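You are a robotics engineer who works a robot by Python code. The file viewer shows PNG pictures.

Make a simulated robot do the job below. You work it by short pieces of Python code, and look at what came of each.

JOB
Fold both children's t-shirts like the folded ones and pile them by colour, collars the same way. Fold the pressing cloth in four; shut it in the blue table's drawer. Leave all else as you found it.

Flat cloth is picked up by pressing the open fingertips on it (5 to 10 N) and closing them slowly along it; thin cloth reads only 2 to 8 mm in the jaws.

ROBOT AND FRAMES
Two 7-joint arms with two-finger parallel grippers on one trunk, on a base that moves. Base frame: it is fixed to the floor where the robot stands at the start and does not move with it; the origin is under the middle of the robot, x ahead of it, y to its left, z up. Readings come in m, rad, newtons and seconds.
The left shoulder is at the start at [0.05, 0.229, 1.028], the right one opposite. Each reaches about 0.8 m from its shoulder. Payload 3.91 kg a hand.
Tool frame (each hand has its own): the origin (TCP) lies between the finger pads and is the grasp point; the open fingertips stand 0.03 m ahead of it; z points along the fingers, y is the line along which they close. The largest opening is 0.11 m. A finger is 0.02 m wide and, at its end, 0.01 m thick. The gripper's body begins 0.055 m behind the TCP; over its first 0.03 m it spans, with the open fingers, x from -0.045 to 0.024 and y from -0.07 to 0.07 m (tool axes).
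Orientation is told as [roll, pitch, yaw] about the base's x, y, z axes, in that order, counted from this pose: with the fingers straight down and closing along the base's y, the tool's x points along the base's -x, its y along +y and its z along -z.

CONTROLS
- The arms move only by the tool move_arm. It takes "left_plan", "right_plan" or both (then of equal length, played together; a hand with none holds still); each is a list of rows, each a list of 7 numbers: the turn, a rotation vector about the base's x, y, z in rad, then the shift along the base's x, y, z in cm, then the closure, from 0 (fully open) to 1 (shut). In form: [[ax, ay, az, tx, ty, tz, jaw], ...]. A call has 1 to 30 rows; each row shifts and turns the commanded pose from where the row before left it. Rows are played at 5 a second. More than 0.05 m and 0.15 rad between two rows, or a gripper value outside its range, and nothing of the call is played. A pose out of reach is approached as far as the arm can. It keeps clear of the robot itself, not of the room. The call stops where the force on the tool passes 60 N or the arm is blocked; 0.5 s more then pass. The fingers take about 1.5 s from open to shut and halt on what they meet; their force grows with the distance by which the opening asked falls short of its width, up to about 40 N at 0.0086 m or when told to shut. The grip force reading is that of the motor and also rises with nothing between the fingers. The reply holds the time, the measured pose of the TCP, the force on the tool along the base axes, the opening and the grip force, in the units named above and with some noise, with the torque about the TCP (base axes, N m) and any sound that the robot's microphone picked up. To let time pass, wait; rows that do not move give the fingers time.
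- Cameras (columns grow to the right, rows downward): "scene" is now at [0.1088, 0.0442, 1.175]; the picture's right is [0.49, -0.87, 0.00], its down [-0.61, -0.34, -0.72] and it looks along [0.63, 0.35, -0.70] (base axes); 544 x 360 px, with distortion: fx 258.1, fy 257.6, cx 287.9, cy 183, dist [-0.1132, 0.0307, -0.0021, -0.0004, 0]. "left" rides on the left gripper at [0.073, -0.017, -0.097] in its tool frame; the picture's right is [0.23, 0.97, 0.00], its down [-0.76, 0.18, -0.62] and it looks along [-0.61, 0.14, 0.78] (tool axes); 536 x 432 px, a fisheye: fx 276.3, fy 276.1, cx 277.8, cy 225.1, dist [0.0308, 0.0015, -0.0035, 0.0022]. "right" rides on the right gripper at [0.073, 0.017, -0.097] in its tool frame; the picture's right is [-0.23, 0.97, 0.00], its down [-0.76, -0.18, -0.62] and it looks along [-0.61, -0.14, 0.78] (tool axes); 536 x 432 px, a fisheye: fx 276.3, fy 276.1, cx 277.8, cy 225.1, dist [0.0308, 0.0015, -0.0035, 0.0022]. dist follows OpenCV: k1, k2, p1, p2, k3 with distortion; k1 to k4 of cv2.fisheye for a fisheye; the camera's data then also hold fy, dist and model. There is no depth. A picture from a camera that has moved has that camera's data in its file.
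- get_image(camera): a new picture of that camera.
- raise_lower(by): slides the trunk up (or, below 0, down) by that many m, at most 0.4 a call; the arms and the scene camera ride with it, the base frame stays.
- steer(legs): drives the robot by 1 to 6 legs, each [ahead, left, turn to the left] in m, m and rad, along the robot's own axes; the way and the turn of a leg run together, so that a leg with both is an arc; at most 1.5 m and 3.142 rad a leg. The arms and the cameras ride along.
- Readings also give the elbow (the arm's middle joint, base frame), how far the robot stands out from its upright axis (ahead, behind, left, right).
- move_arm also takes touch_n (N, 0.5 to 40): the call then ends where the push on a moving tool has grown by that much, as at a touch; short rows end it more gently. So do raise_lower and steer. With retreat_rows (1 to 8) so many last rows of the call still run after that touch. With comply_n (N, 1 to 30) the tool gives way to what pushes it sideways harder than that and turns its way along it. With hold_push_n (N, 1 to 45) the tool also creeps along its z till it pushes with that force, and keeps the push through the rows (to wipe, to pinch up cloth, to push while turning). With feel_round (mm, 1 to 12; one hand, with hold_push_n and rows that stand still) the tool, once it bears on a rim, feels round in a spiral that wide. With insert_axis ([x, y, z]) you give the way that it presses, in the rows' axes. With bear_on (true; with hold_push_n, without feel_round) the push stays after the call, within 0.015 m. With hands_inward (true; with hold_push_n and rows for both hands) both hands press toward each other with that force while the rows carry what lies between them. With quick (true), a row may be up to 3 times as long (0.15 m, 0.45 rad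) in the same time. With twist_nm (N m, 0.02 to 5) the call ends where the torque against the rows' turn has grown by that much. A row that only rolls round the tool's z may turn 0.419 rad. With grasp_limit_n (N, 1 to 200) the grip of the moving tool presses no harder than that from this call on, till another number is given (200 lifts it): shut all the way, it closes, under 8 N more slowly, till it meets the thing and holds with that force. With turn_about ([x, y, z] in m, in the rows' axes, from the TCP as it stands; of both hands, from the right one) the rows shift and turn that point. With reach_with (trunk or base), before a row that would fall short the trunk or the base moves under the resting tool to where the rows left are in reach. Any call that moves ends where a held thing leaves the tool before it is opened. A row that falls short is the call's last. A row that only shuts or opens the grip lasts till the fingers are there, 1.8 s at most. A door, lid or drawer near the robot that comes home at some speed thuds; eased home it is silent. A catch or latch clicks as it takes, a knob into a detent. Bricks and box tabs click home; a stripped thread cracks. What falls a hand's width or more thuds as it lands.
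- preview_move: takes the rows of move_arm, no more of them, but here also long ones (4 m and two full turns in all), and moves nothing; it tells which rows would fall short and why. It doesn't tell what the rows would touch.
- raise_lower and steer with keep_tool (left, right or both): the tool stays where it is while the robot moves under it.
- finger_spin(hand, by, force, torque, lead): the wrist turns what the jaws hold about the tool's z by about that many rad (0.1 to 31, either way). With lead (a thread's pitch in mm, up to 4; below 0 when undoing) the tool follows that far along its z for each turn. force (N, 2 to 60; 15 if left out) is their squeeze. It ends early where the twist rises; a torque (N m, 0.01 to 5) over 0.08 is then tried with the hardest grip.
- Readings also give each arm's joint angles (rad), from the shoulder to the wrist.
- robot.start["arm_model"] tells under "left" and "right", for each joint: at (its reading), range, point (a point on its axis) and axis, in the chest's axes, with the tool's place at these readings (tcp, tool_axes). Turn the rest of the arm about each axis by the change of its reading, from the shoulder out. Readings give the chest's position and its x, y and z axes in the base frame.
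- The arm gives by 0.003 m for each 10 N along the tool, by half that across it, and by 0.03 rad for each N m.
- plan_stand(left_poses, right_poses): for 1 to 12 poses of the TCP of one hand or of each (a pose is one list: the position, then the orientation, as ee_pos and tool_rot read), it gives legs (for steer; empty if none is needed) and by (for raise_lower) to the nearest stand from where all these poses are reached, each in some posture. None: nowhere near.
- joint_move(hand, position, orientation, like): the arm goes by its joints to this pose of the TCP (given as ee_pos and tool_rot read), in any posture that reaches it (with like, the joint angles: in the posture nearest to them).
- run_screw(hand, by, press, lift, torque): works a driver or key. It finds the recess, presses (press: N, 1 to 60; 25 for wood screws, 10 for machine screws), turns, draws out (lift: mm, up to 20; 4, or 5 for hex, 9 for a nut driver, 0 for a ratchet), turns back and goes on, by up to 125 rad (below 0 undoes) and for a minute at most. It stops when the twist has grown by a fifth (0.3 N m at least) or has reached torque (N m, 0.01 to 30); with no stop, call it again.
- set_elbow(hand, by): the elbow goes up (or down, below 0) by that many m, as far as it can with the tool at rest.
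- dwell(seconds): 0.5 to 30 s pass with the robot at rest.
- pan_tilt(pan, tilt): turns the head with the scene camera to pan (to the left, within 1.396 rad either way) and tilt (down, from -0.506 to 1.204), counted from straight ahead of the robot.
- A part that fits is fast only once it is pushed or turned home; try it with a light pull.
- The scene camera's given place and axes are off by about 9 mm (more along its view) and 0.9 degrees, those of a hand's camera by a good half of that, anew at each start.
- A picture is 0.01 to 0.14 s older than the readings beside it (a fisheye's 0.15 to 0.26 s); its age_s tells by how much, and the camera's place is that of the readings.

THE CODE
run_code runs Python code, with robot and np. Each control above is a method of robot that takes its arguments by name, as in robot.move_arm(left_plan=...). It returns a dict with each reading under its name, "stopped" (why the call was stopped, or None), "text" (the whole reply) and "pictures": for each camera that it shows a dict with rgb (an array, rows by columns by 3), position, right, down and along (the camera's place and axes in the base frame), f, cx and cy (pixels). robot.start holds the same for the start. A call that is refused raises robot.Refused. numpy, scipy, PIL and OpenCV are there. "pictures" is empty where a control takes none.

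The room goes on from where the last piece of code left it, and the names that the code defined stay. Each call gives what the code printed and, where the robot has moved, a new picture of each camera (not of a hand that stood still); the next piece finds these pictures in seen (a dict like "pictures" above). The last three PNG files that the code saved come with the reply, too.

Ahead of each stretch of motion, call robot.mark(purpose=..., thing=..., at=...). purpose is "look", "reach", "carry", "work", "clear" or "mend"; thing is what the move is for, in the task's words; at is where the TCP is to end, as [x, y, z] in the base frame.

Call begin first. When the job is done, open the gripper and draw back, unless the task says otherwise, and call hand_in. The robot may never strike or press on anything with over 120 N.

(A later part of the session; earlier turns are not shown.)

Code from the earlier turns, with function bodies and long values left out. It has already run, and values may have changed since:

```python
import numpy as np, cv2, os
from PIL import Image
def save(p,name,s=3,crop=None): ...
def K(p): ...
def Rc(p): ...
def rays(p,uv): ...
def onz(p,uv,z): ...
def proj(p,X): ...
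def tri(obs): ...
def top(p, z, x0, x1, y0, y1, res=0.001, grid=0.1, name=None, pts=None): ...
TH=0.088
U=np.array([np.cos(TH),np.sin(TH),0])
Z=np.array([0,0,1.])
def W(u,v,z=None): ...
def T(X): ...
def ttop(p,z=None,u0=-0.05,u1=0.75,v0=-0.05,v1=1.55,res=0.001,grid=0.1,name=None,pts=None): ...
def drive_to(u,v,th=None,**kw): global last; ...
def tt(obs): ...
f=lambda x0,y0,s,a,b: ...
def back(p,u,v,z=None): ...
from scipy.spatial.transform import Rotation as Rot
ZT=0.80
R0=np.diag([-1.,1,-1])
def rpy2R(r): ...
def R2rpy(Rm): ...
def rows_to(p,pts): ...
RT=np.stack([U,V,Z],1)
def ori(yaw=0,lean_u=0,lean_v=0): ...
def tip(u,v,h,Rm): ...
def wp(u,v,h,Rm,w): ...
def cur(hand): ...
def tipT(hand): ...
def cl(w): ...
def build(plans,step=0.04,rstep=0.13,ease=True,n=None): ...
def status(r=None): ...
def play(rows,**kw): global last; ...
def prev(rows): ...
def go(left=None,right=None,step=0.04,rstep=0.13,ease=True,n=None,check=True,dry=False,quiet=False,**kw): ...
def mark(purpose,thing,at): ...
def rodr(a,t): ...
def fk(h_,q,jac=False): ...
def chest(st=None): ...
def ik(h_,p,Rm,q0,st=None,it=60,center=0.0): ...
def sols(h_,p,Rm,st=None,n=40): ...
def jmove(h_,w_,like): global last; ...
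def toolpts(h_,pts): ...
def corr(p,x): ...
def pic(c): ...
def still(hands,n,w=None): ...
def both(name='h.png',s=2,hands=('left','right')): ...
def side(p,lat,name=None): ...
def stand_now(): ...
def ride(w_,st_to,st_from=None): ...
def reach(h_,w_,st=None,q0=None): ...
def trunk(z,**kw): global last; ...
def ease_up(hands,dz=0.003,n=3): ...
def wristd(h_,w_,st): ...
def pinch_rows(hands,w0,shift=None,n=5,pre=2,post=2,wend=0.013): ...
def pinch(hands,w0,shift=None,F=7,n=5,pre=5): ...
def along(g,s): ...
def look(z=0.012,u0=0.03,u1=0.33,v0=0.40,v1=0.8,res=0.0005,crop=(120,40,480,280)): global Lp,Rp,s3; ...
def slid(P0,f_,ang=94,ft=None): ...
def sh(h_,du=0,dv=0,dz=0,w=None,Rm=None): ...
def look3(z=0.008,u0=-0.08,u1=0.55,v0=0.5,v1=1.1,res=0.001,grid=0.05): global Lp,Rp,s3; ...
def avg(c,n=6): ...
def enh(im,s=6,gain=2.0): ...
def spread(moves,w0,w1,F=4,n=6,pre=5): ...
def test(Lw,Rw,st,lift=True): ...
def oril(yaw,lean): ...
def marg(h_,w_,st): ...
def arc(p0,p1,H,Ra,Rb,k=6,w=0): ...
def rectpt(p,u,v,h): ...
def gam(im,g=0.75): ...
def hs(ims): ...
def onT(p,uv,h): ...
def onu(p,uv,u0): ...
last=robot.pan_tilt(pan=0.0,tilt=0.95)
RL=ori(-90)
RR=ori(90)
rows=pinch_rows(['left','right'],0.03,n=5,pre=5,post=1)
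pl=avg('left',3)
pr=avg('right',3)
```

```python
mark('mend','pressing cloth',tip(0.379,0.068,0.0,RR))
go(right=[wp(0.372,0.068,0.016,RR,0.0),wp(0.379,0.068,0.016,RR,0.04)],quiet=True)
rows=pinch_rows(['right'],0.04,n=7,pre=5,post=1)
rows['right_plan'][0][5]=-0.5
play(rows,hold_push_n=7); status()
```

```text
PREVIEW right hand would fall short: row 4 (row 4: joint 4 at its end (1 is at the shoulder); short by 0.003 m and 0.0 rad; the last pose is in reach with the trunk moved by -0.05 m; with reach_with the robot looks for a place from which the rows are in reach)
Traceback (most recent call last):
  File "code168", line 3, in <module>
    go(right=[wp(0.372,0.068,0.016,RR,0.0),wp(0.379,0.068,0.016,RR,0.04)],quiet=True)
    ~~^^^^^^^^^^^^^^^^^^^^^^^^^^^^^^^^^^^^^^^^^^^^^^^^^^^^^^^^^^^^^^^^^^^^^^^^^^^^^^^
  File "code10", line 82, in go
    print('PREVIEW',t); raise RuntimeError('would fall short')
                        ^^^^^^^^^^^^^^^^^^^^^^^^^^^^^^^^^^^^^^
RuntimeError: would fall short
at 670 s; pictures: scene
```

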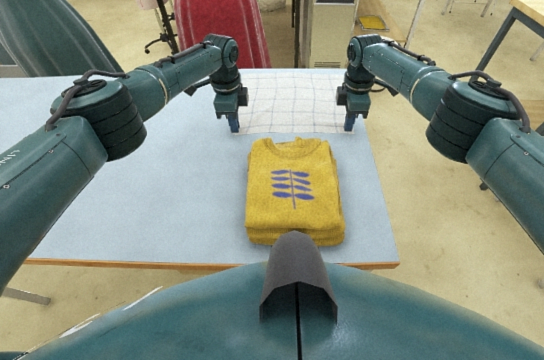

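```python
s0=stand_now(); print(s0)
for st in [(s0[0],s0[1],0,1.15),(s0[0],s0[1],0,1.10),(s0[0],s0[1],0,1.05),(-0.253,s0[1],0,1.15),(-0.253,s0[1],0,1.10)]:
    print(st,reach('right',wp(0.379,0.068,0.0,RR,0.03),st))
print(robot.preview_move(**build({'right':[wp(0.36,0.068,0.016,RR,0.04)]}))['text'])
```

```text
(np.float64(-0.269062157950479), np.float64(0.22050014775285623), np.float64(0.11459155902616475), 1.1504)
(np.float64(-0.269062157950479), np.float64(0.22050014775285623), 0, 1.15) err 0.0139 q [ 1.32 -0.01 -1.27  0.25  1.22 -1.39 -1.32] margin 0.21
(np.float64(-0.269062157950479), np.float64(0.22050014775285623), 0, 1.1) err 0.0000 q [ 1.4   0.03 -1.32  0.33  1.29 -1.48 -1.28] margin 0.30
(np.float64(-0.269062157950479), np.float64(0.22050014775285623), 0, 1.05) err 0.0001 q [ 1.48  0.09 -1.41  0.45  1.39 -1.56 -1.22] margin 0.41
(-0.253, np.float64(0.22050014775285623), 0, 1.15) err 0.0001 q [ 1.31  0.11 -1.4   0.5   1.33 -1.41 -1.19] margin 0.46
(-0.253, np.float64(0.22050014775285623), 0, 1.1) err 0.0000 q [ 1.39  0.18 -1.43  0.63  1.38 -1.49 -1.12] margin 0.52
every row is in reach
at 670 s; pictures: scene
```

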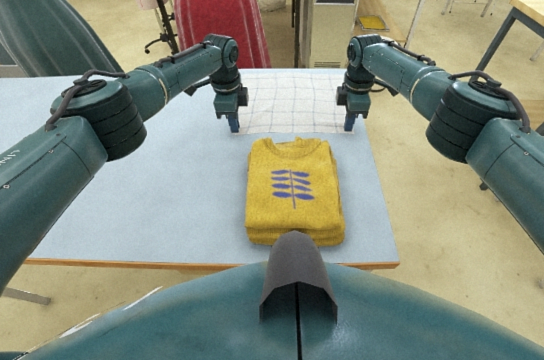

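```python
mark('mend','pressing cloth',tip(0.379,0.068,0.0,RR))
go(left=[sh('left',dz=0.004),sh('left',dz=0.008)],right=[wp(0.366,0.068,0.018,RR,0.0),wp(0.362,0.068,0.019,RR,0.04)],quiet=True)
drive_to(-0.2525,0.2205,last['robot x, y, heading'][2],keep_tool='left')
status()
pr=avg('right',3)
b=ttop(pr,ZT,0.30,0.50,0.0,0.2,0.0004,0.02,'b.png')
```

```text
[0.016562124530668642, -3.3272046378805516e-05, 0.0] None [-0.25    0.2224  0.    ] 0.095
t 672.1 stopped: None base [-0.25    0.2224] 0.4 chest z 1.1503
  left tip [0.3655 0.3709 0.0049] w 0.0016 gf 39.7 F [0.5, -0.6, -0.9] q [1.325, 0.209, -1.491, 0.709, 1.393, -1.405, -1.072]
  right tip [0.3791 0.0676 0.0151] w 0.0404 gf 0.0 F [0.3, -0.2, 0.0] q [1.34, 0.147, -1.447, 0.56, 1.372, -1.429, -1.155]
  * stops so far 1
at 672 s; pictures: scene, right, left, b.png
```

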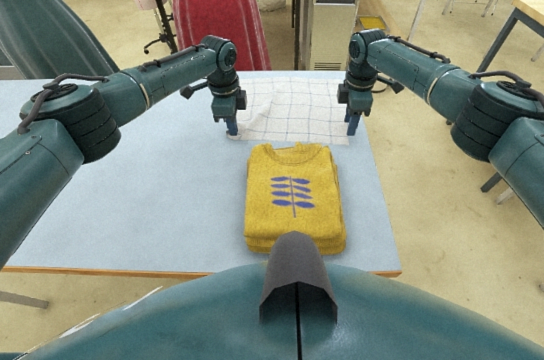

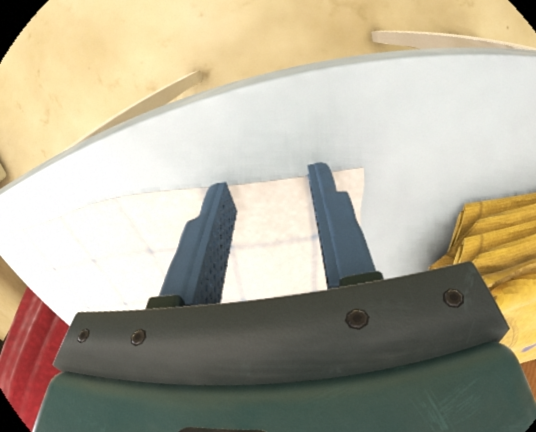

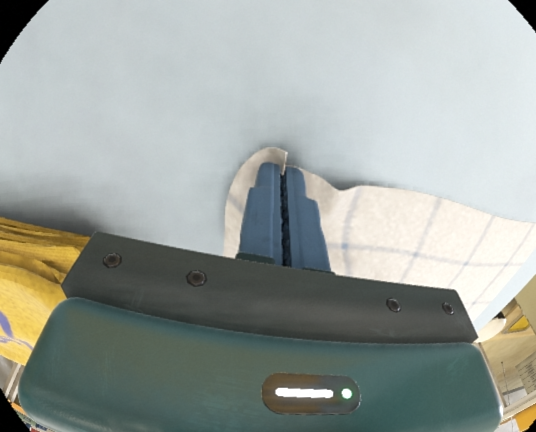

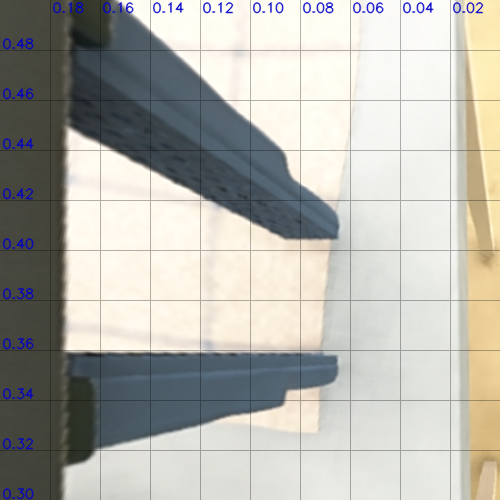

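```python
p=avg('scene',5)
save(p,'s.png',5,(200,55,390,165))
pl=avg('left',3); pr=avg('right',3)
ttop(pl,ZT,0.25,0.7,0.15,0.5,0.0007,0.05,'a.png')
ttop(pr,ZT,0.25,0.7,0.0,0.35,0.0007,0.05,'b.png')
```

```text
at 672 s; pictures: s.png, a.png, b.png
```

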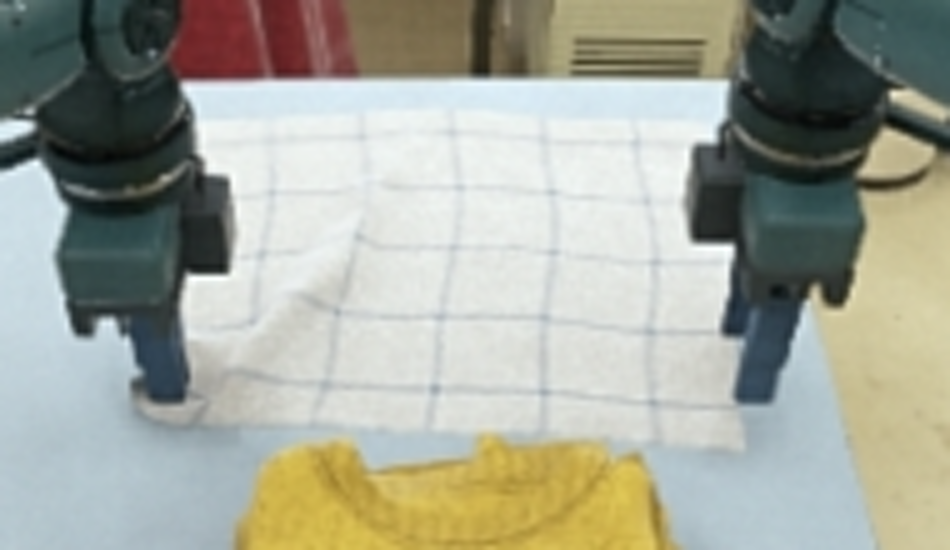

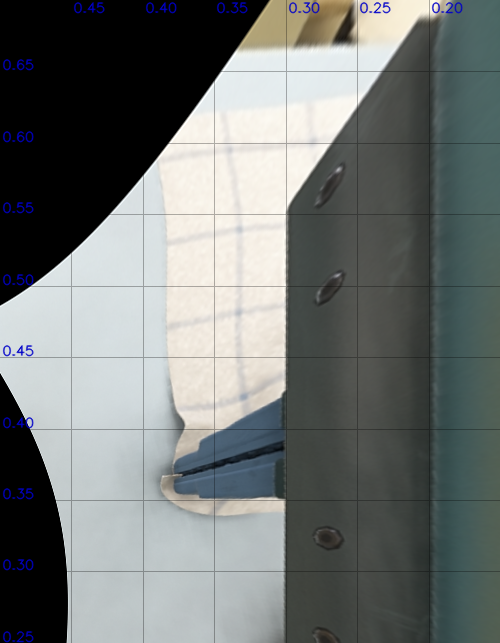

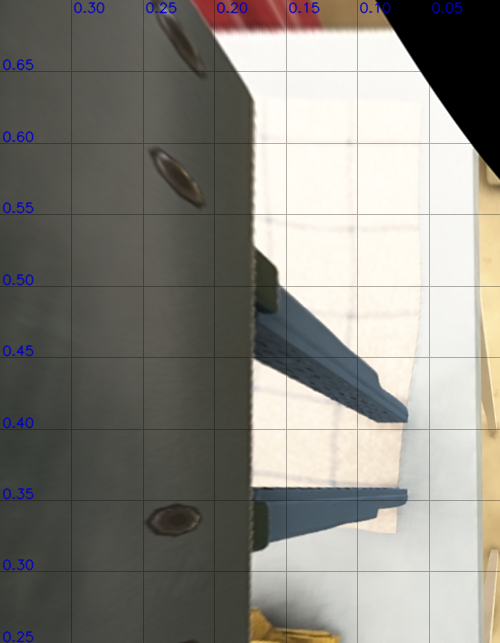

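```python
mark('mend','pressing cloth',tip(0.357,0.087,0.0,RR))
go(right=[wp(0.357,0.087,0.011,RR,0.04)],quiet=True)
rows=pinch_rows(['right'],0.04,n=7,pre=5,post=2)
rows['right_plan'][0][5]=-0.5
play(rows,hold_push_n=7); status()
```

```text
t 681.9 stopped: None base [-0.25    0.2224] 0.4 chest z 1.1502
  left tip [0.3655 0.3709 0.0049] w 0.0016 gf 40.0 F [0.5, -0.7, -1.0] q [1.325, 0.209, -1.491, 0.707, 1.393, -1.405, -1.072]
  right tip [0.3576 0.0875 0.0024] w 0.002 gf 40.1 F [1.3, 0.4, 6.2] q [1.299, 0.209, -1.445, 0.763, 1.339, -1.422, -1.021]
  * left_mean force [0.56, -0.7, -0.96]
  * right_mean force [-0.31, 0.12, 6.76]
  * right joints allow a turn about the tool's z of [4.014, -1.92]
  * stops so far 1
at 682 s; pictures: scene, right
```

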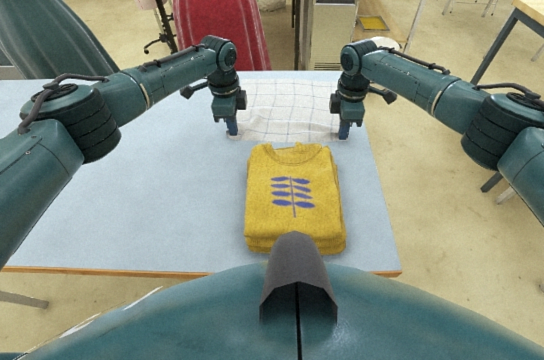

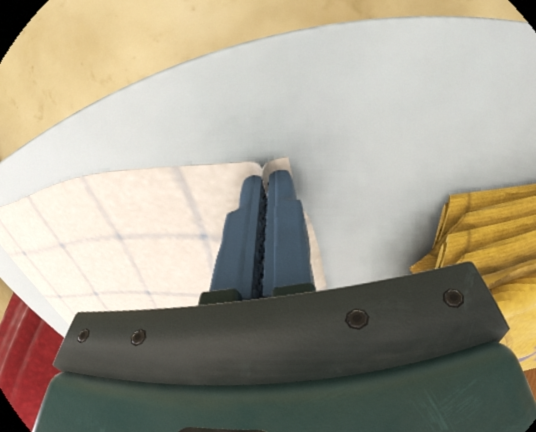

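```python
def pair(u,h,lean=0,vc=None,sp=0.30,w=None,du=0.0):
    vc=stand_now()[1] if vc is None else vc
    return wp(u,vc+sp/2,h,ori(-90,lean),w),wp(u+du,vc-sp/2,h,ori(90,lean),w)
def gop(ps,**kw): return go(left=[p_[0] for p_ in ps],right=[p_[1] for p_ in ps],**kw)
stn=(-0.28,0.60,0,1.15)
for u,h,l in [(0.0,0.29,25),(0.0,0.27,15),(0.0,0.27,0),(0.1,0.2,0),(0.2,0.11,0),(0.05,0.0,0)]:
    a,b=pair(u,h,l,0.60); print(u,h,l,round(marg('left',a,stn),2),round(marg('right',b,stn),2))
mark('carry','pressing cloth',tip(0.35,0.372,0.31,ori(-90,15)))
gop([pair(0.362,0.04,0,0.227,0.288),pair(0.36,0.16,7,0.223,0.298),pair(0.355,0.31,15,0.222,0.30)],step=0.03)
p=avg('scene',4); save(p,'s.png',2)
```

```text
0.0 0.29 25 -0.32 -0.32
0.0 0.27 15 0.02 0.02
0.0 0.27 0 0.19 0.19
0.1 0.2 0 0.32 0.32
0.2 0.11 0 0.4 0.4
0.05 0.0 0 0.34 0.34
t 684.8 stopped: None base [-0.25    0.2224] 0.4 chest z 1.1505
  left tip [0.3554 0.3719 0.3102] w 0.0014 gf 40.6 F [0.3, -2.3, -1.3] q [1.775, 0.398, -1.333, 1.138, 1.435, -1.745, -0.852]
  right tip [0.3543 0.0719 0.3062] w 0.002 gf 39.8 F [-0.1, 1.7, -0.2] q [1.737, 0.394, -1.274, 1.152, 1.384, -1.775, -0.845]
  * left joints allow a turn about the tool's z of [2.094, -3.84]
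  * right joints allow a turn about the tool's z of [3.84, -2.094]
  * stops so far 1
at 687 s; pictures: scene, right, left, s.png
```

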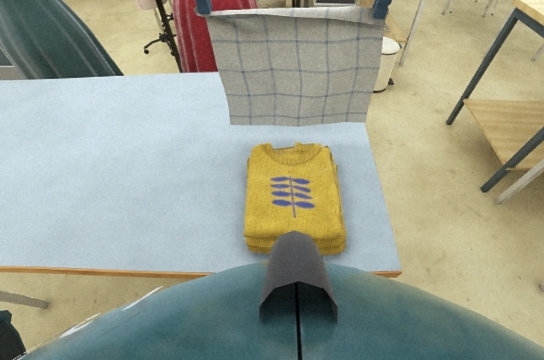

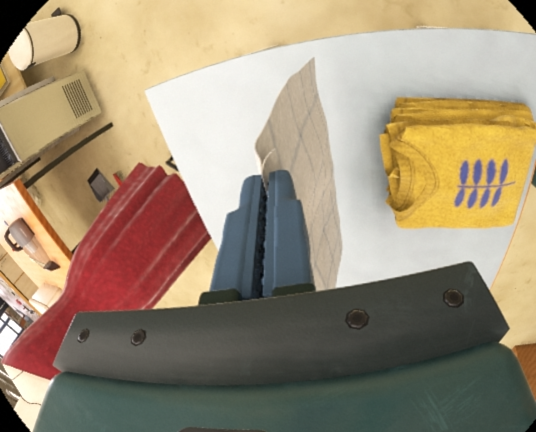

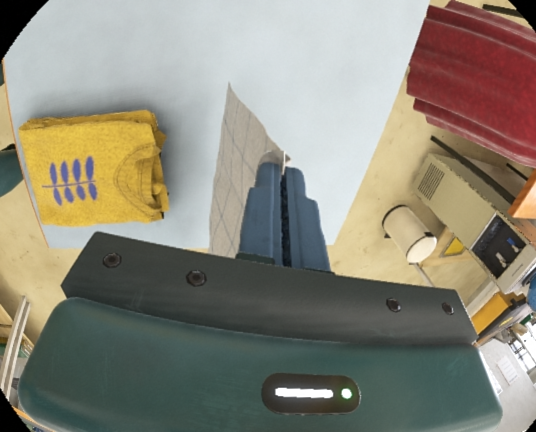

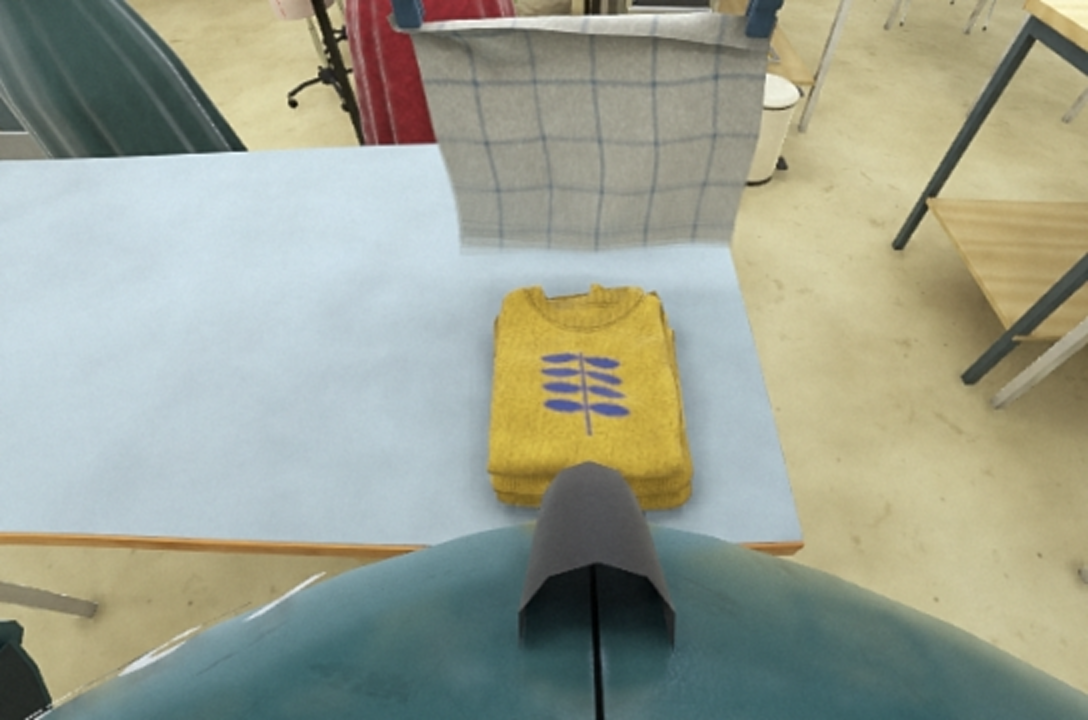

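```python
pl=avg('left',3); pr=avg('right',3)
print(tt([(p,(230.5,125.5)),(pl,(229,81))]),tt([(p,(365.5,123)),(pr,(314,57))]))
print(onu(p,[[230.5,125.5],[298,125],[365.5,123]],0.36))
mark('carry','pressing cloth',tip(0.30,0.76,0.31,ori(-90,15)))
drive_to(-0.305,0.61,TH); status()
```

```text
(array([0.3561, 0.3693, 0.8391]), array([0.0002, 0.0002])) (array([0.3579, 0.0311, 0.8502]), array([0.0049, 0.0049]))
[[0.36  0.37  0.036]
 [0.36  0.197 0.037]
 [0.36  0.025 0.046]]
[-0.05362478101269675, 0.3877569006424844, -0.007000000000000006] None [-0.301   0.6177  0.    ] 0.071
t 691.0 stopped: None base [-0.301   0.6177] -1.0 chest z 1.1507
  left tip [0.3063 0.7595 0.3097] w 0.0014 gf 39.5 F [0.4, -2.0, -1.1] q [1.775, 0.398, -1.333, 1.138, 1.435, -1.745, -0.852]
  right tip [0.3007 0.4596 0.3049] w 0.002 gf 39.8 F [-0.1, 1.4, 0.1] q [1.735, 0.394, -1.276, 1.154, 1.382, -1.775, -0.843]
  * stops so far 1
at 691 s; pictures: scene, right, left
```

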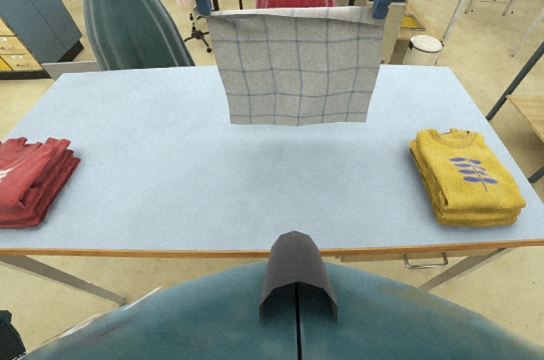

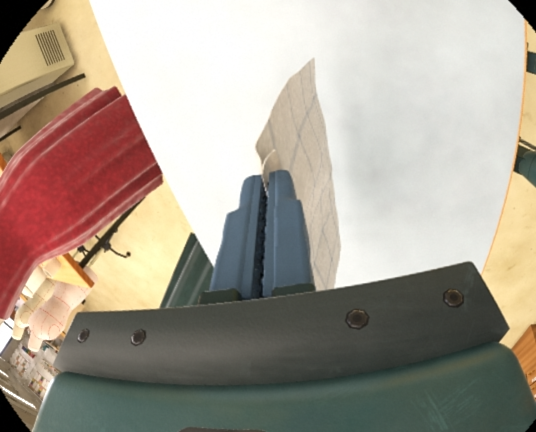

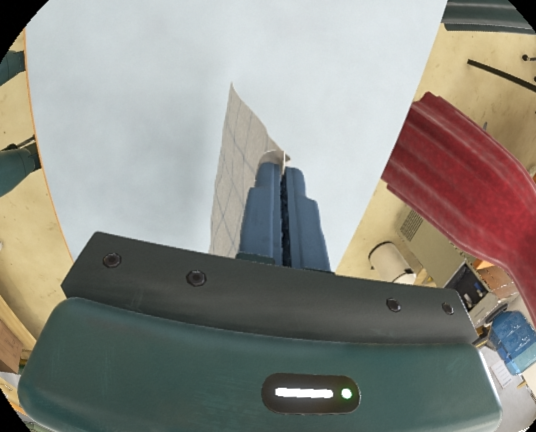

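```python
vc=0.612; sp=0.297
def pr2(u,h,lean=0,dh=-0.005,du=0.0,w=None): 
    return wp(u,vc+sp/2,h,ori(-90,lean),w),wp(u+du,vc-sp/2,h+dh,ori(90,lean),w)
mark('work','pressing cloth',tip(0.215,0.76,0.10,ori(-90)))
gop([pr2(0.15,0.305,6),pr2(0.018,0.29,0)],step=0.03,quiet=True)
gop([pr2(0.03,0.264,0),pr2(0.09,0.212,0),pr2(0.16,0.15,0),pr2(0.215,0.10,0)],step=0.022)
p=avg('scene',4); save(p,'s.png',2)
ttop(p,ZT,-0.05,0.4,0.35,0.9,0.0006,0.05,'t.png')
```

```text
t 698.5 stopped: None base [-0.301   0.6179] -1.0 chest z 1.1506
  left tip [0.2147 0.7596 0.0999] w 0.0014 gf 39.9 F [0.1, -1.3, -0.7] q [1.56, 0.56, -1.653, 1.497, 1.571, -1.487, -0.627]
  right tip [0.2146 0.4622 0.0961] w 0.002 gf 40.2 F [0.3, 0.5, 0.0] q [1.545, 0.557, -1.641, 1.478, 1.559, -1.485, -0.66]
  * left joints allow a turn about the tool's z of [2.269, -3.491]
  * right joints allow a turn about the tool's z of [3.665, -2.269]
  * stops so far 1
at 699 s; pictures: scene, right, left, s.png, t.png
```

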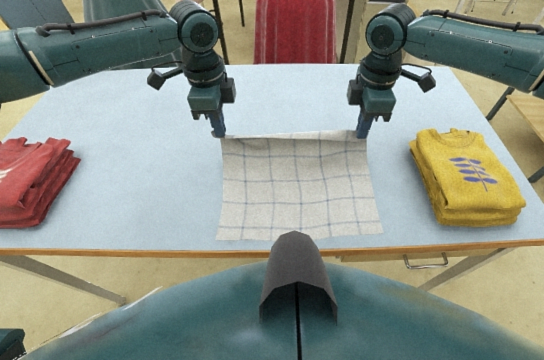

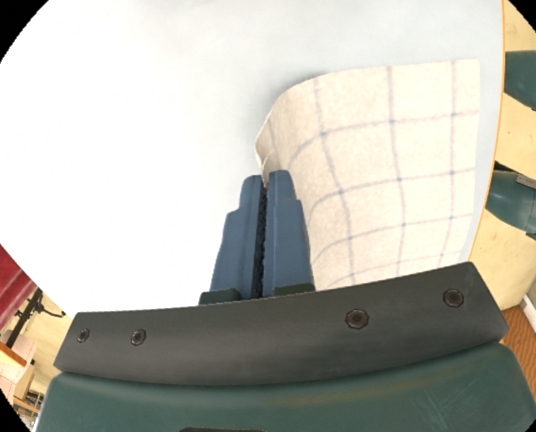

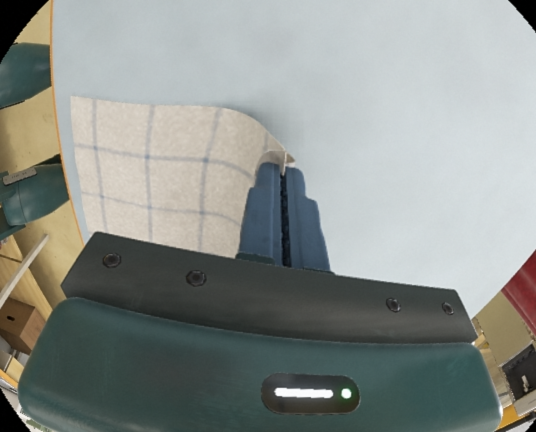

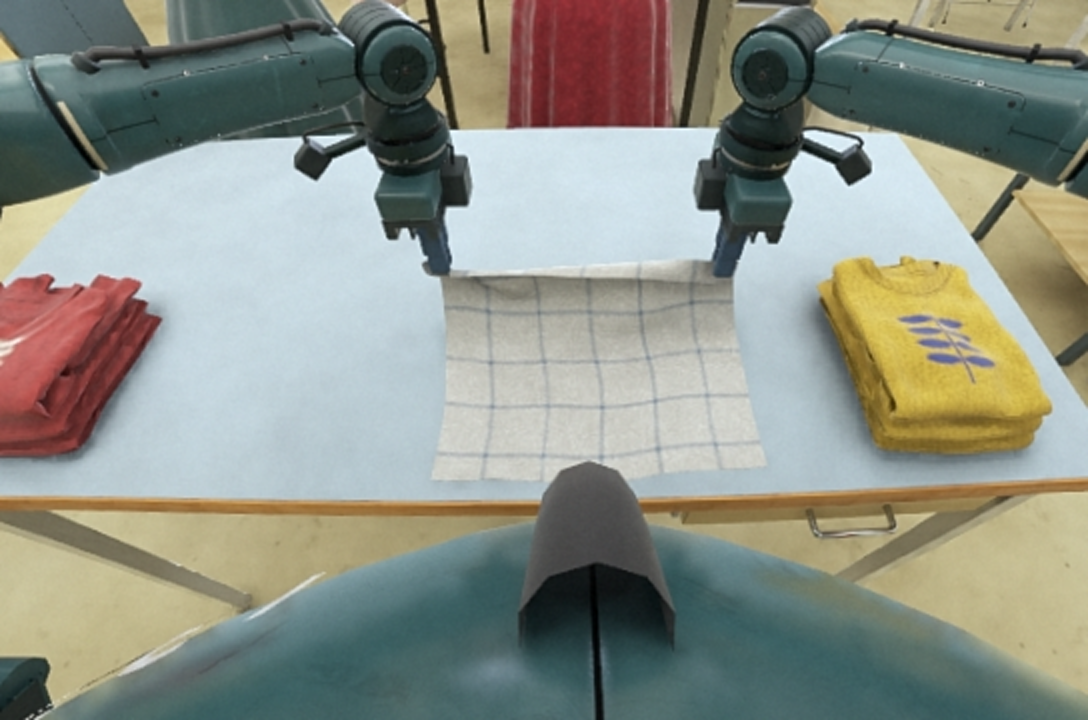

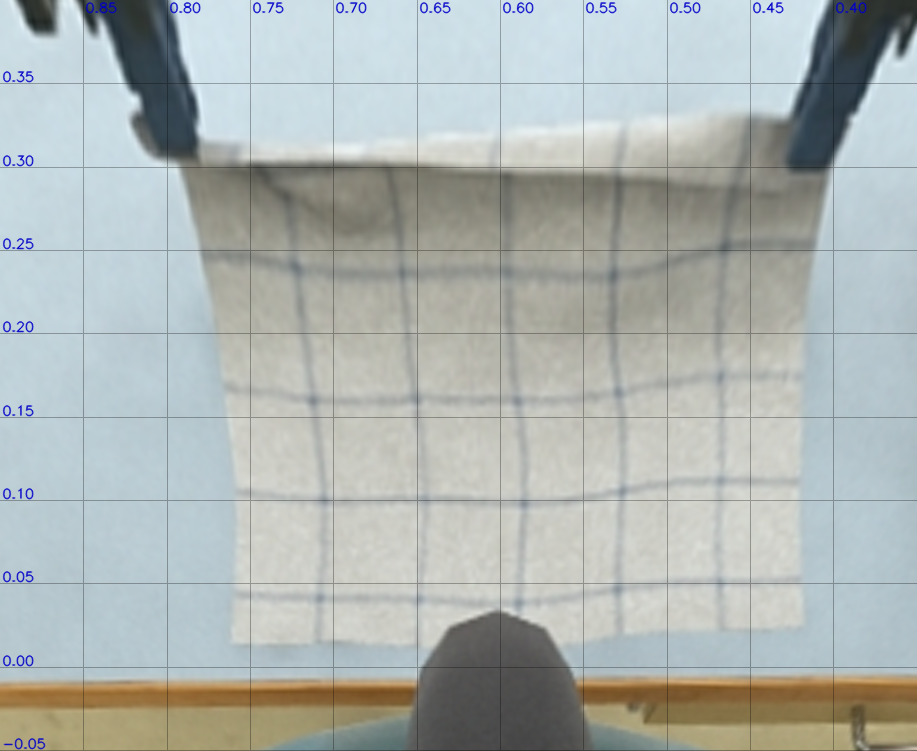

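```python
pl=avg('left',4); pr=avg('right',4)
ttop(pl,ZT,-0.04,0.26,0.6,0.85,0.0005,0.02,'a.png')
ttop(pr,ZT,-0.04,0.26,0.38,0.63,0.0005,0.02,'b.png')
print(onT(pl,[[71,96]],0),onT(pr,[[479,59]],0))
hs_=np.hstack([cv2.resize(pl['rgb'][120:220,230:330],None,fx=5,fy=5,interpolation=cv2.INTER_CUBIC),cv2.resize(pr['rgb'][120:220,220:320],None,fx=5,fy=5,interpolation=cv2.INTER_CUBIC)])
Image.fromarray(hs_).save('c.png')
```

```text
[[0.0124 0.7597]] [[0.0287 0.4249]]
at 699 s; pictures: a.png, b.png, c.png
```

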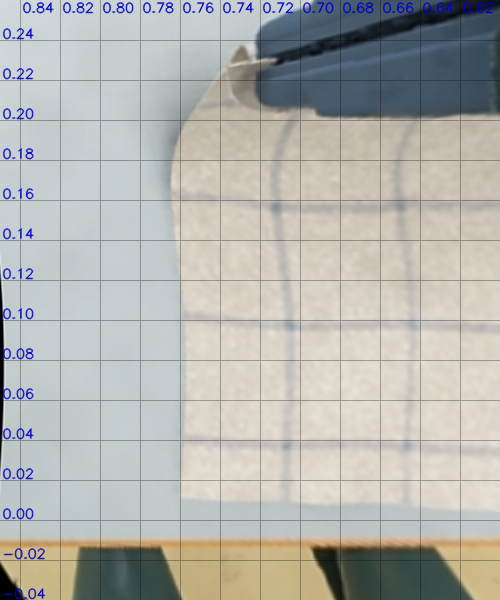

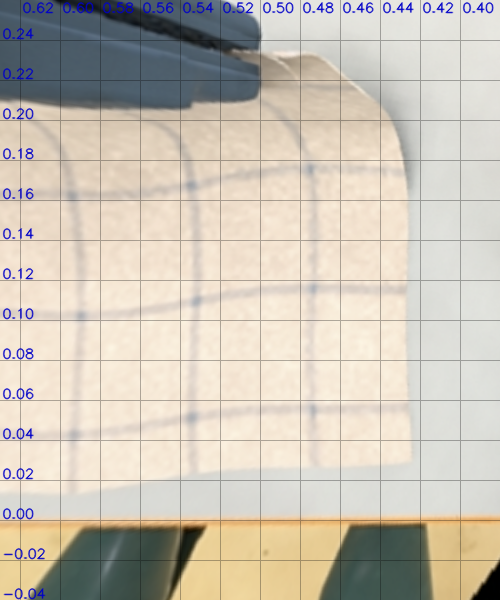

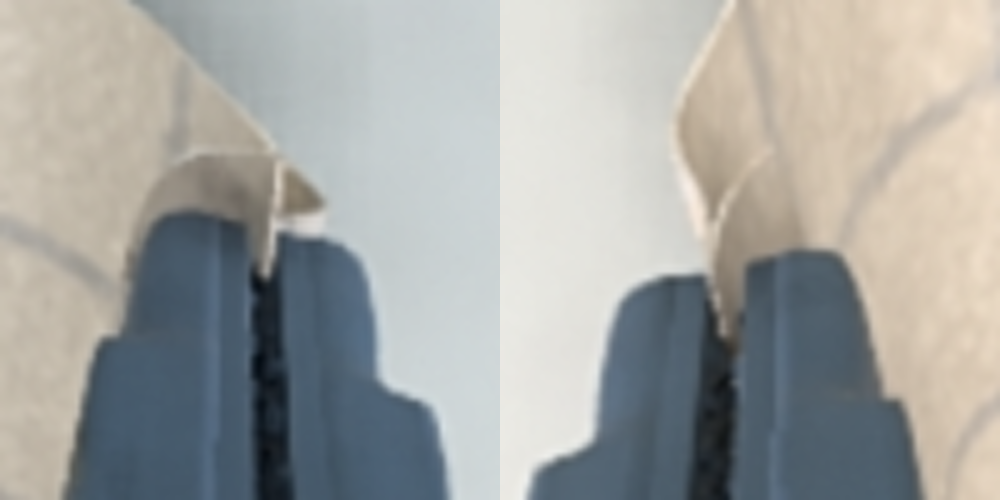

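```python
mark('work','pressing cloth',tip(0.053,0.742,0.02,RL))
Lw=[wp(0.165,0.751,0.102,ori(-90,4),None),wp(0.11,0.744,0.082,ori(-90,6),None),wp(0.07,0.742,0.048,ori(-90,3),None),wp(0.053,0.742,0.022,RL,None)]
Rw=[wp(0.177,0.453,0.094,ori(90,4),None),wp(0.13,0.445,0.075,ori(90,6),None),wp(0.094,0.443,0.045,ori(90,3),None),wp(0.080,0.443,0.022,RR,None)]
go(left=Lw,right=Rw,step=0.02)
p=avg('scene',4); pl=avg('left',4); pr=avg('right',4)
ttop(p,ZT,-0.05,0.25,0.35,0.85,0.0005,0.05,'t.png')
ttop(pl,ZT,-0.04,0.22,0.64,0.82,0.0004,0.02,'a.png')
ttop(pr,ZT,-0.04,0.22,0.38,0.56,0.0004,0.02,'b.png')
```

```text
t 701.4 stopped: None base [-0.301   0.6179] -1.0 chest z 1.1504
  left tip [0.0531 0.7418 0.0221] w 0.0014 gf 40.4 F [0.3, -1.7, -0.9] q [1.417, 0.712, -1.782, 2.108, 1.299, -1.361, -0.115]
  right tip [0.0797 0.4435 0.0219] w 0.002 gf 39.9 F [0.4, 0.7, 0.1] q [1.414, 0.813, -1.756, 2.025, 1.342, -1.353, -0.34]
  * left joints allow a turn about the tool's z of [2.967, -3.142]
  * right joints allow a turn about the tool's z of [3.316, -2.618]
  * stops so far 1
at 701 s; pictures: scene, right, left, t.png, a.png, b.png
```

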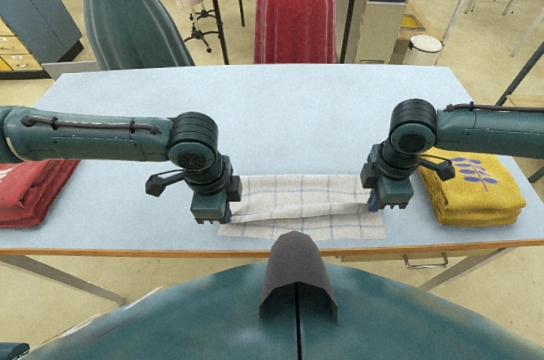

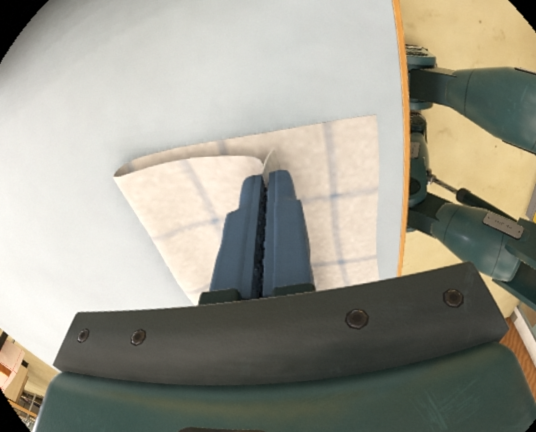

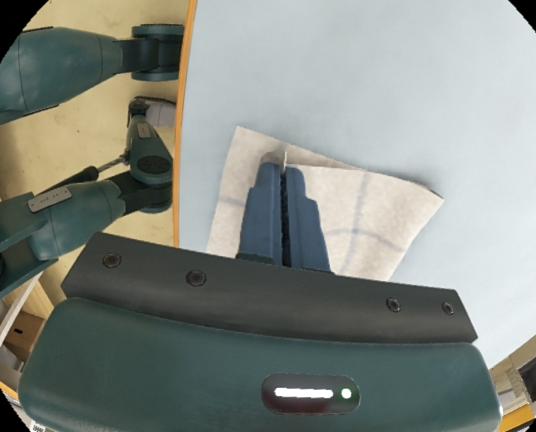

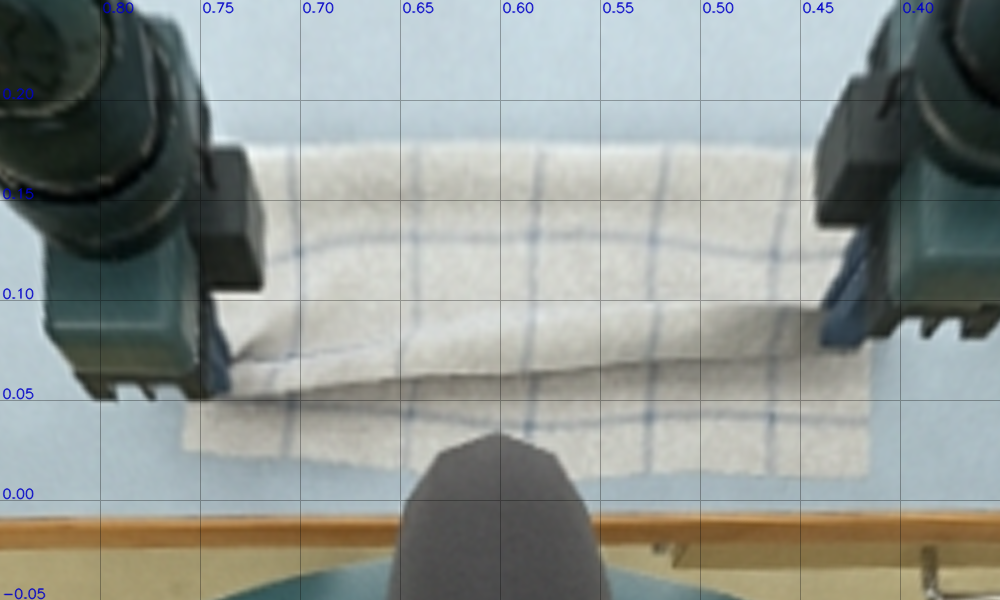

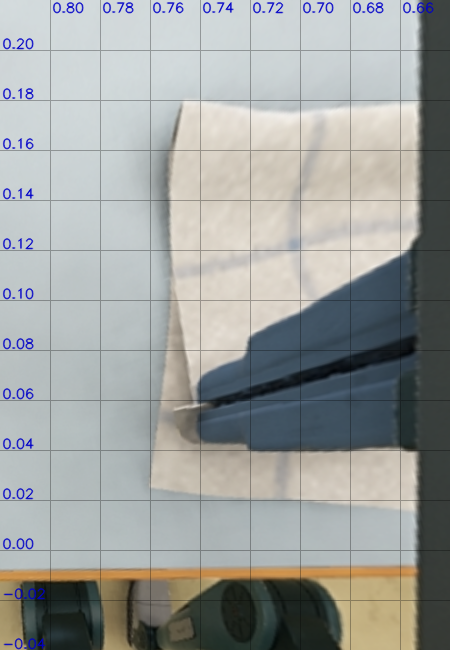

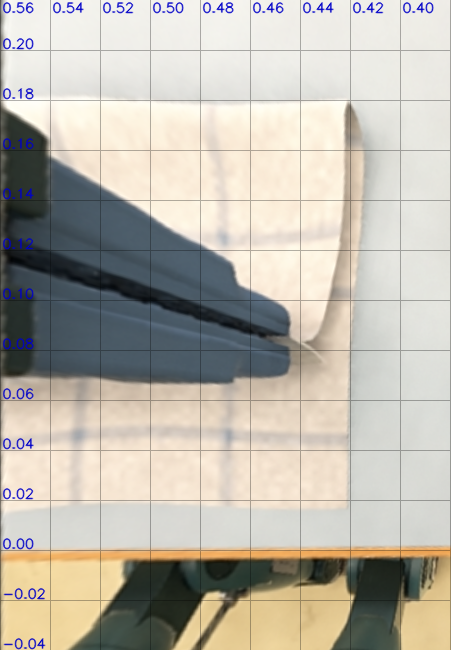

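```python
go(left=[wp(0.058,0.743,0.008,RL,None)],right=[wp(0.064,0.442,0.008,RR,None)],step=0.012,quiet=True)
rows={}
for h_,w1 in(('left',0.036),('right',0.044)):
    ws=np.linspace(0.0,w1,7)[1:]
    rows[h_+'_plan']=[[0,0,0,0,0,0,1.0] for i in range(4)]+[[0,0,0,*map(float,-U*w1/2*100/6),cl(w_)] for w_ in ws]+[[0,0,0,0,0,0,cl(w1)]]
play(rows,hold_push_n=3.5); status()
p=avg('scene',4); pl=avg('left',4); pr=avg('right',4)
ttop(p,ZT,-0.05,0.25,0.35,0.85,0.0005,0.05,'t.png')
ttop(pl,ZT,-0.04,0.22,0.64,0.82,0.0004,0.02,'a.png')
ttop(pr,ZT,-0.04,0.22,0.38,0.56,0.0004,0.02,'b.png')
```

```text
t 704.9 stopped: None base [-0.301   0.6179] -1.0 chest z 1.1505
  left tip [0.0412 0.7434 0.0043] w 0.0361 gf 1.1 F [1.6, -0.9, 4.1] q [1.372, 0.712, -1.805, 2.121, 1.243, -1.346, -0.093]
  right tip [0.0428 0.4421 0.0028] w 0.0439 gf 0.1 F [1.6, 0.3, 4.3] q [1.358, 0.85, -1.791, 2.138, 1.234, -1.335, -0.241]
  * left joints allow a turn about the tool's z of [2.967, -3.491]
  * right joints allow a turn about the tool's z of [3.316, -2.793]
  * stops so far 1
at 705 s; pictures: scene, right, left, t.png, a.png, b.png
```

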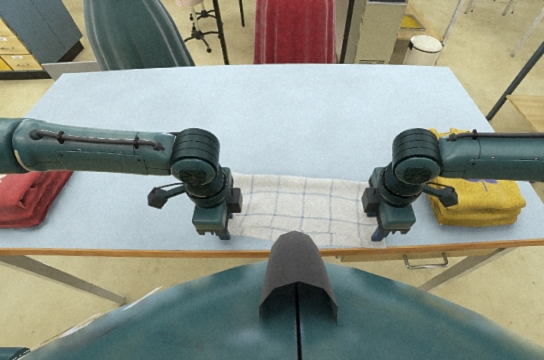

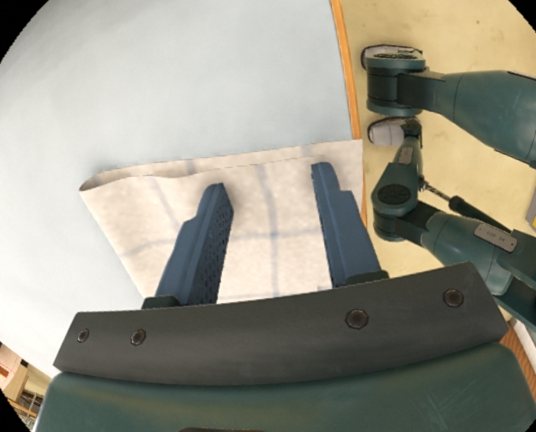

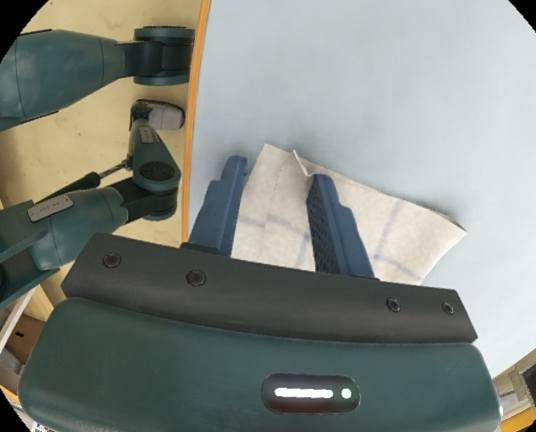

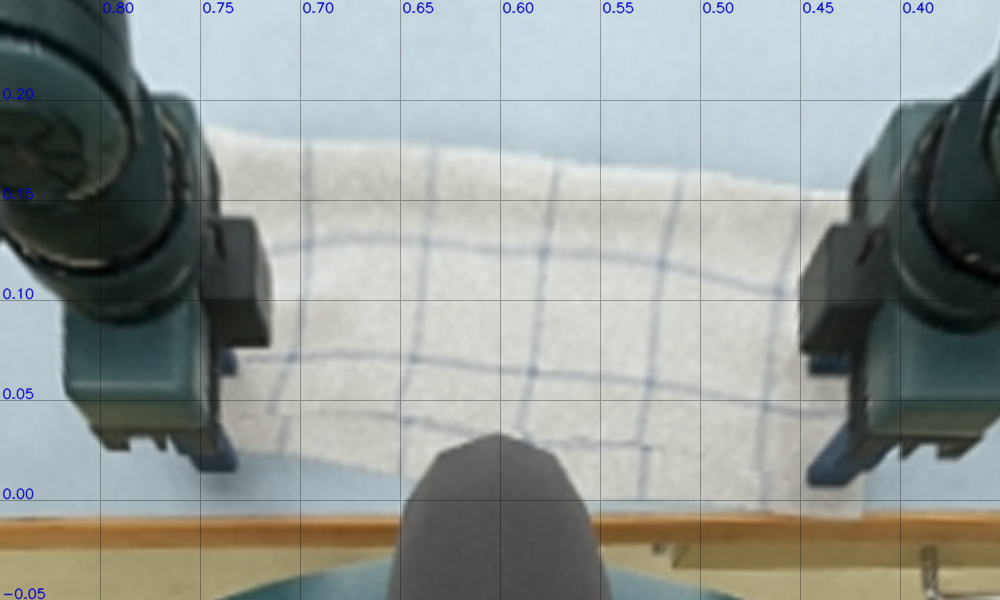

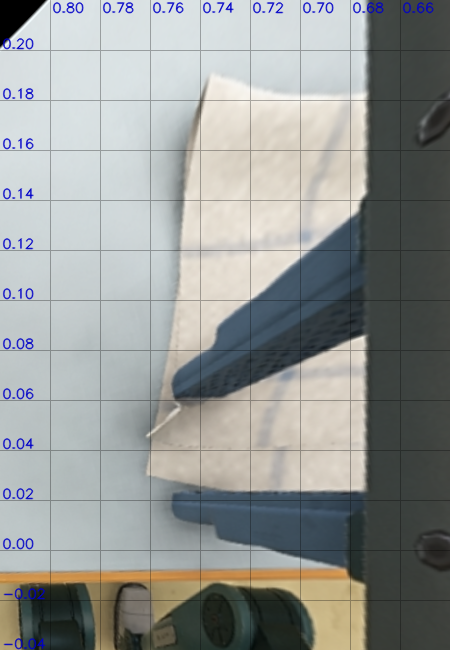

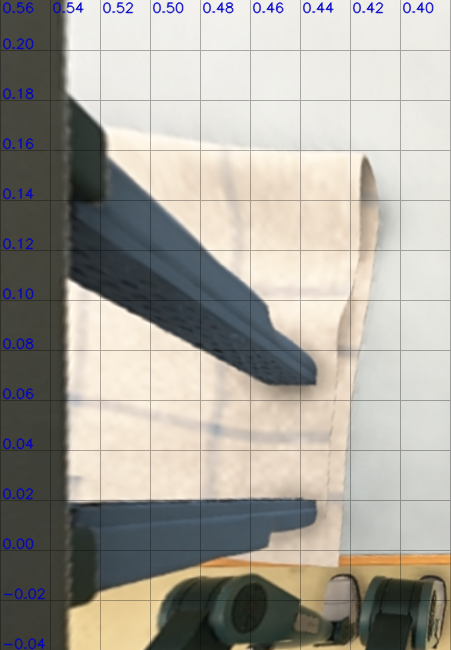

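```python
def pp(cu,cv,psi,s,h,apart=0,lean=0,w=None,dh=0.0):
    out=[]
    Rz=Rot.from_euler('z',psi,degrees=True).as_matrix()
    for sg in(1,-1):
        Rl=Rot.from_rotvec(np.radians([0,-lean,0])).as_matrix()@Rot.from_rotvec(np.radians([-sg*apart,0,0])).as_matrix()
        Rm=RT@Rz@Rl@Rot.from_euler('z',-90*sg,degrees=True).as_matrix()@R0
        o=Rz@np.array([0,sg*s/2,0])
        out.append(wp(cu+o[0],cv+o[1],h+(dh if sg<0 else 0),Rm,w))
    return tuple(out)
path=[pp(0.042,0.5925,0,0.301,0.035,0,0,None),pp(0.075,0.59,-30,0.24,0.06,1,0,0.045),pp(0.098,0.585,-65,0.165,0.06,3,0,0.045),pp(0.10,0.581,-96,0.118,0.035,4,0,0.045)]
gop(path,dry=True)
for q_ in path: print(reach('left',q_[0]),'|',reach('right',q_[1]))
for s_,a_ in [(0.11,0),(0.11,3),(0.10,4),(0.118,2)]:
    print(s_,a_,end=' '); gop(path[:-1]+[pp(0.10,0.581,-96,s_,0.005,a_,0,0.045)],dry=True)
```

```text
15 every row is in reach
err 0.0000 q [ 1.39  0.73 -1.72  2.15  1.31 -1.42 -0.1 ] margin 0.36 | err 0.0000 q [ 1.36  0.88 -1.69  2.18  1.3  -1.42 -0.25] margin 0.33
err 0.0000 q [ 1.48  0.5  -1.68  1.75  1.48 -1.42 -0.82] margin 0.59 | err 0.0000 q [ 1.42  0.76 -1.68  2.27  1.34 -1.46  0.47] margin 0.24
err 0.0000 q [ 1.47  0.23 -1.66  1.4   1.55 -1.44 -1.52] margin 0.57 | err 0.0000 q [ 1.41  0.53 -1.67  2.17  1.31 -1.48  1.21] margin 0.34
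err 0.0000 q [ 1.43  0.07 -1.68  1.28  1.53 -1.44 -2.02] margin 0.48 | err 0.0000 q [ 1.33  0.38 -1.66  2.02  1.22 -1.52  1.75] margin 0.48
0.11 0 15 every row is in reach
0.11 3 15 every row is in reach
0.1 4 15 every row is in reach
0.118 2 15 every row is in reach
at 705 s; pictures: scene
```

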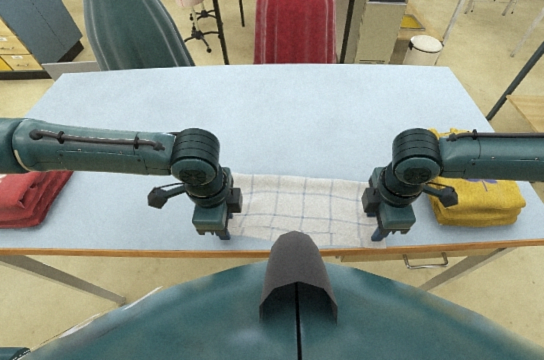

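```python
def links(h_,w_,st=None,q0=None):
    q,e,el=ik(h_,w_[0],w_[1],q0 if q0 is not None else last[h_+'_joint angles'],st,center=0.2)
    c,Rc_=chest(st); p_,Rt,pts=fk(h_,q)
    P_=np.array([c+Rc_@x for x in [pts[1],pts[3],pts[5],pts[6],p_]]); return T(P_),q,e
def segd(a,b,c,d):
    t=np.linspace(0,1,40)[:,None]; A=a+(b-a)*t; B=c+(d-c)*t
    return np.linalg.norm(A[:,None]-B[None],axis=2).min()
for ap in (0,3,5,7):
    L_,R_=pp(0.10,0.581,-96,0.118,0.003,ap,0,0.045)
    A,qa,_=links('left',L_); B,qb,_=links('right',R_)
    print(ap,'fore-fore %.3f  foreL-handR %.3f wrist-wrist %.3f'%(segd(A[1],A[2],B[1],B[2]),segd(A[1],A[2],B[2],B[4]),np.linalg.norm(A[2]-B[2])))
print(np.round(A,3)); print(np.round(B,3))
```

```text
0 fore-fore 0.106  foreL-handR 0.106 wrist-wrist 0.118
3 fore-fore 0.124  foreL-handR 0.124 wrist-wrist 0.141
5 fore-fore 0.135  foreL-handR 0.135 wrist-wrist 0.156
7 fore-fore 0.146  foreL-handR 0.146 wrist-wrist 0.172
[[-0.25   0.847  1.151]
 [ 0.053  0.835  1.082]
 [ 0.185  0.572  1.021]
 [ 0.179  0.573  0.967]
 [ 0.162  0.574  0.833]]
[[-0.256  0.389  1.151]
 [ 0.019  0.29   1.046]
 [ 0.015  0.59   1.021]
 [ 0.021  0.589  0.967]
 [ 0.038  0.588  0.833]]
at 705 s; pictures: none, as the robot has not moved
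```

```python
mark('reach','pressing cloth',tip(0.159,0.575,0.03,ori(-186)))
path[0]=pp(0.042,0.5925,0,0.301,0.035,0,0,None)
path[-1]=pp(0.10,0.581,-96,0.118,0.028,4,0,0.045)
gop(path,step=0.03)
p=avg('scene',4); pl=avg('left',4); pr=avg('right',4)
ttop(p,ZT,-0.05,0.25,0.35,0.85,0.0005,0.05,'t.png')
ttop(pl,ZT+0.004,-0.04,0.22,0.38,0.80,0.0005,0.02,'a.png')
ttop(pr,ZT+0.002,-0.04,0.22,0.38,0.80,0.0005,0.02,'b.png')
```

```text
t 708.3 stopped: None base [-0.301   0.6179] -1.0 chest z 1.1513
  left tip [0.1575 0.5749 0.0267] w 0.044 gf 0.1 F [0.6, -0.8, -0.7] q [1.431, 0.065, -1.721, 1.276, 1.536, -1.417, -2.019]
  right tip [0.0408 0.587  0.0261] w 0.0442 gf 0.3 F [0.2, 0.1, -0.3] q [1.265, 0.382, -1.628, 2.014, 1.166, -1.55, 1.744]
  * left joints allow a turn about the tool's z of [0.873, -5.061]
  * right joints allow a turn about the tool's z of [1.571, -4.887]
  * stops so far 1
at 708 s; pictures: scene, right, left, t.png, a.png, b.png
```

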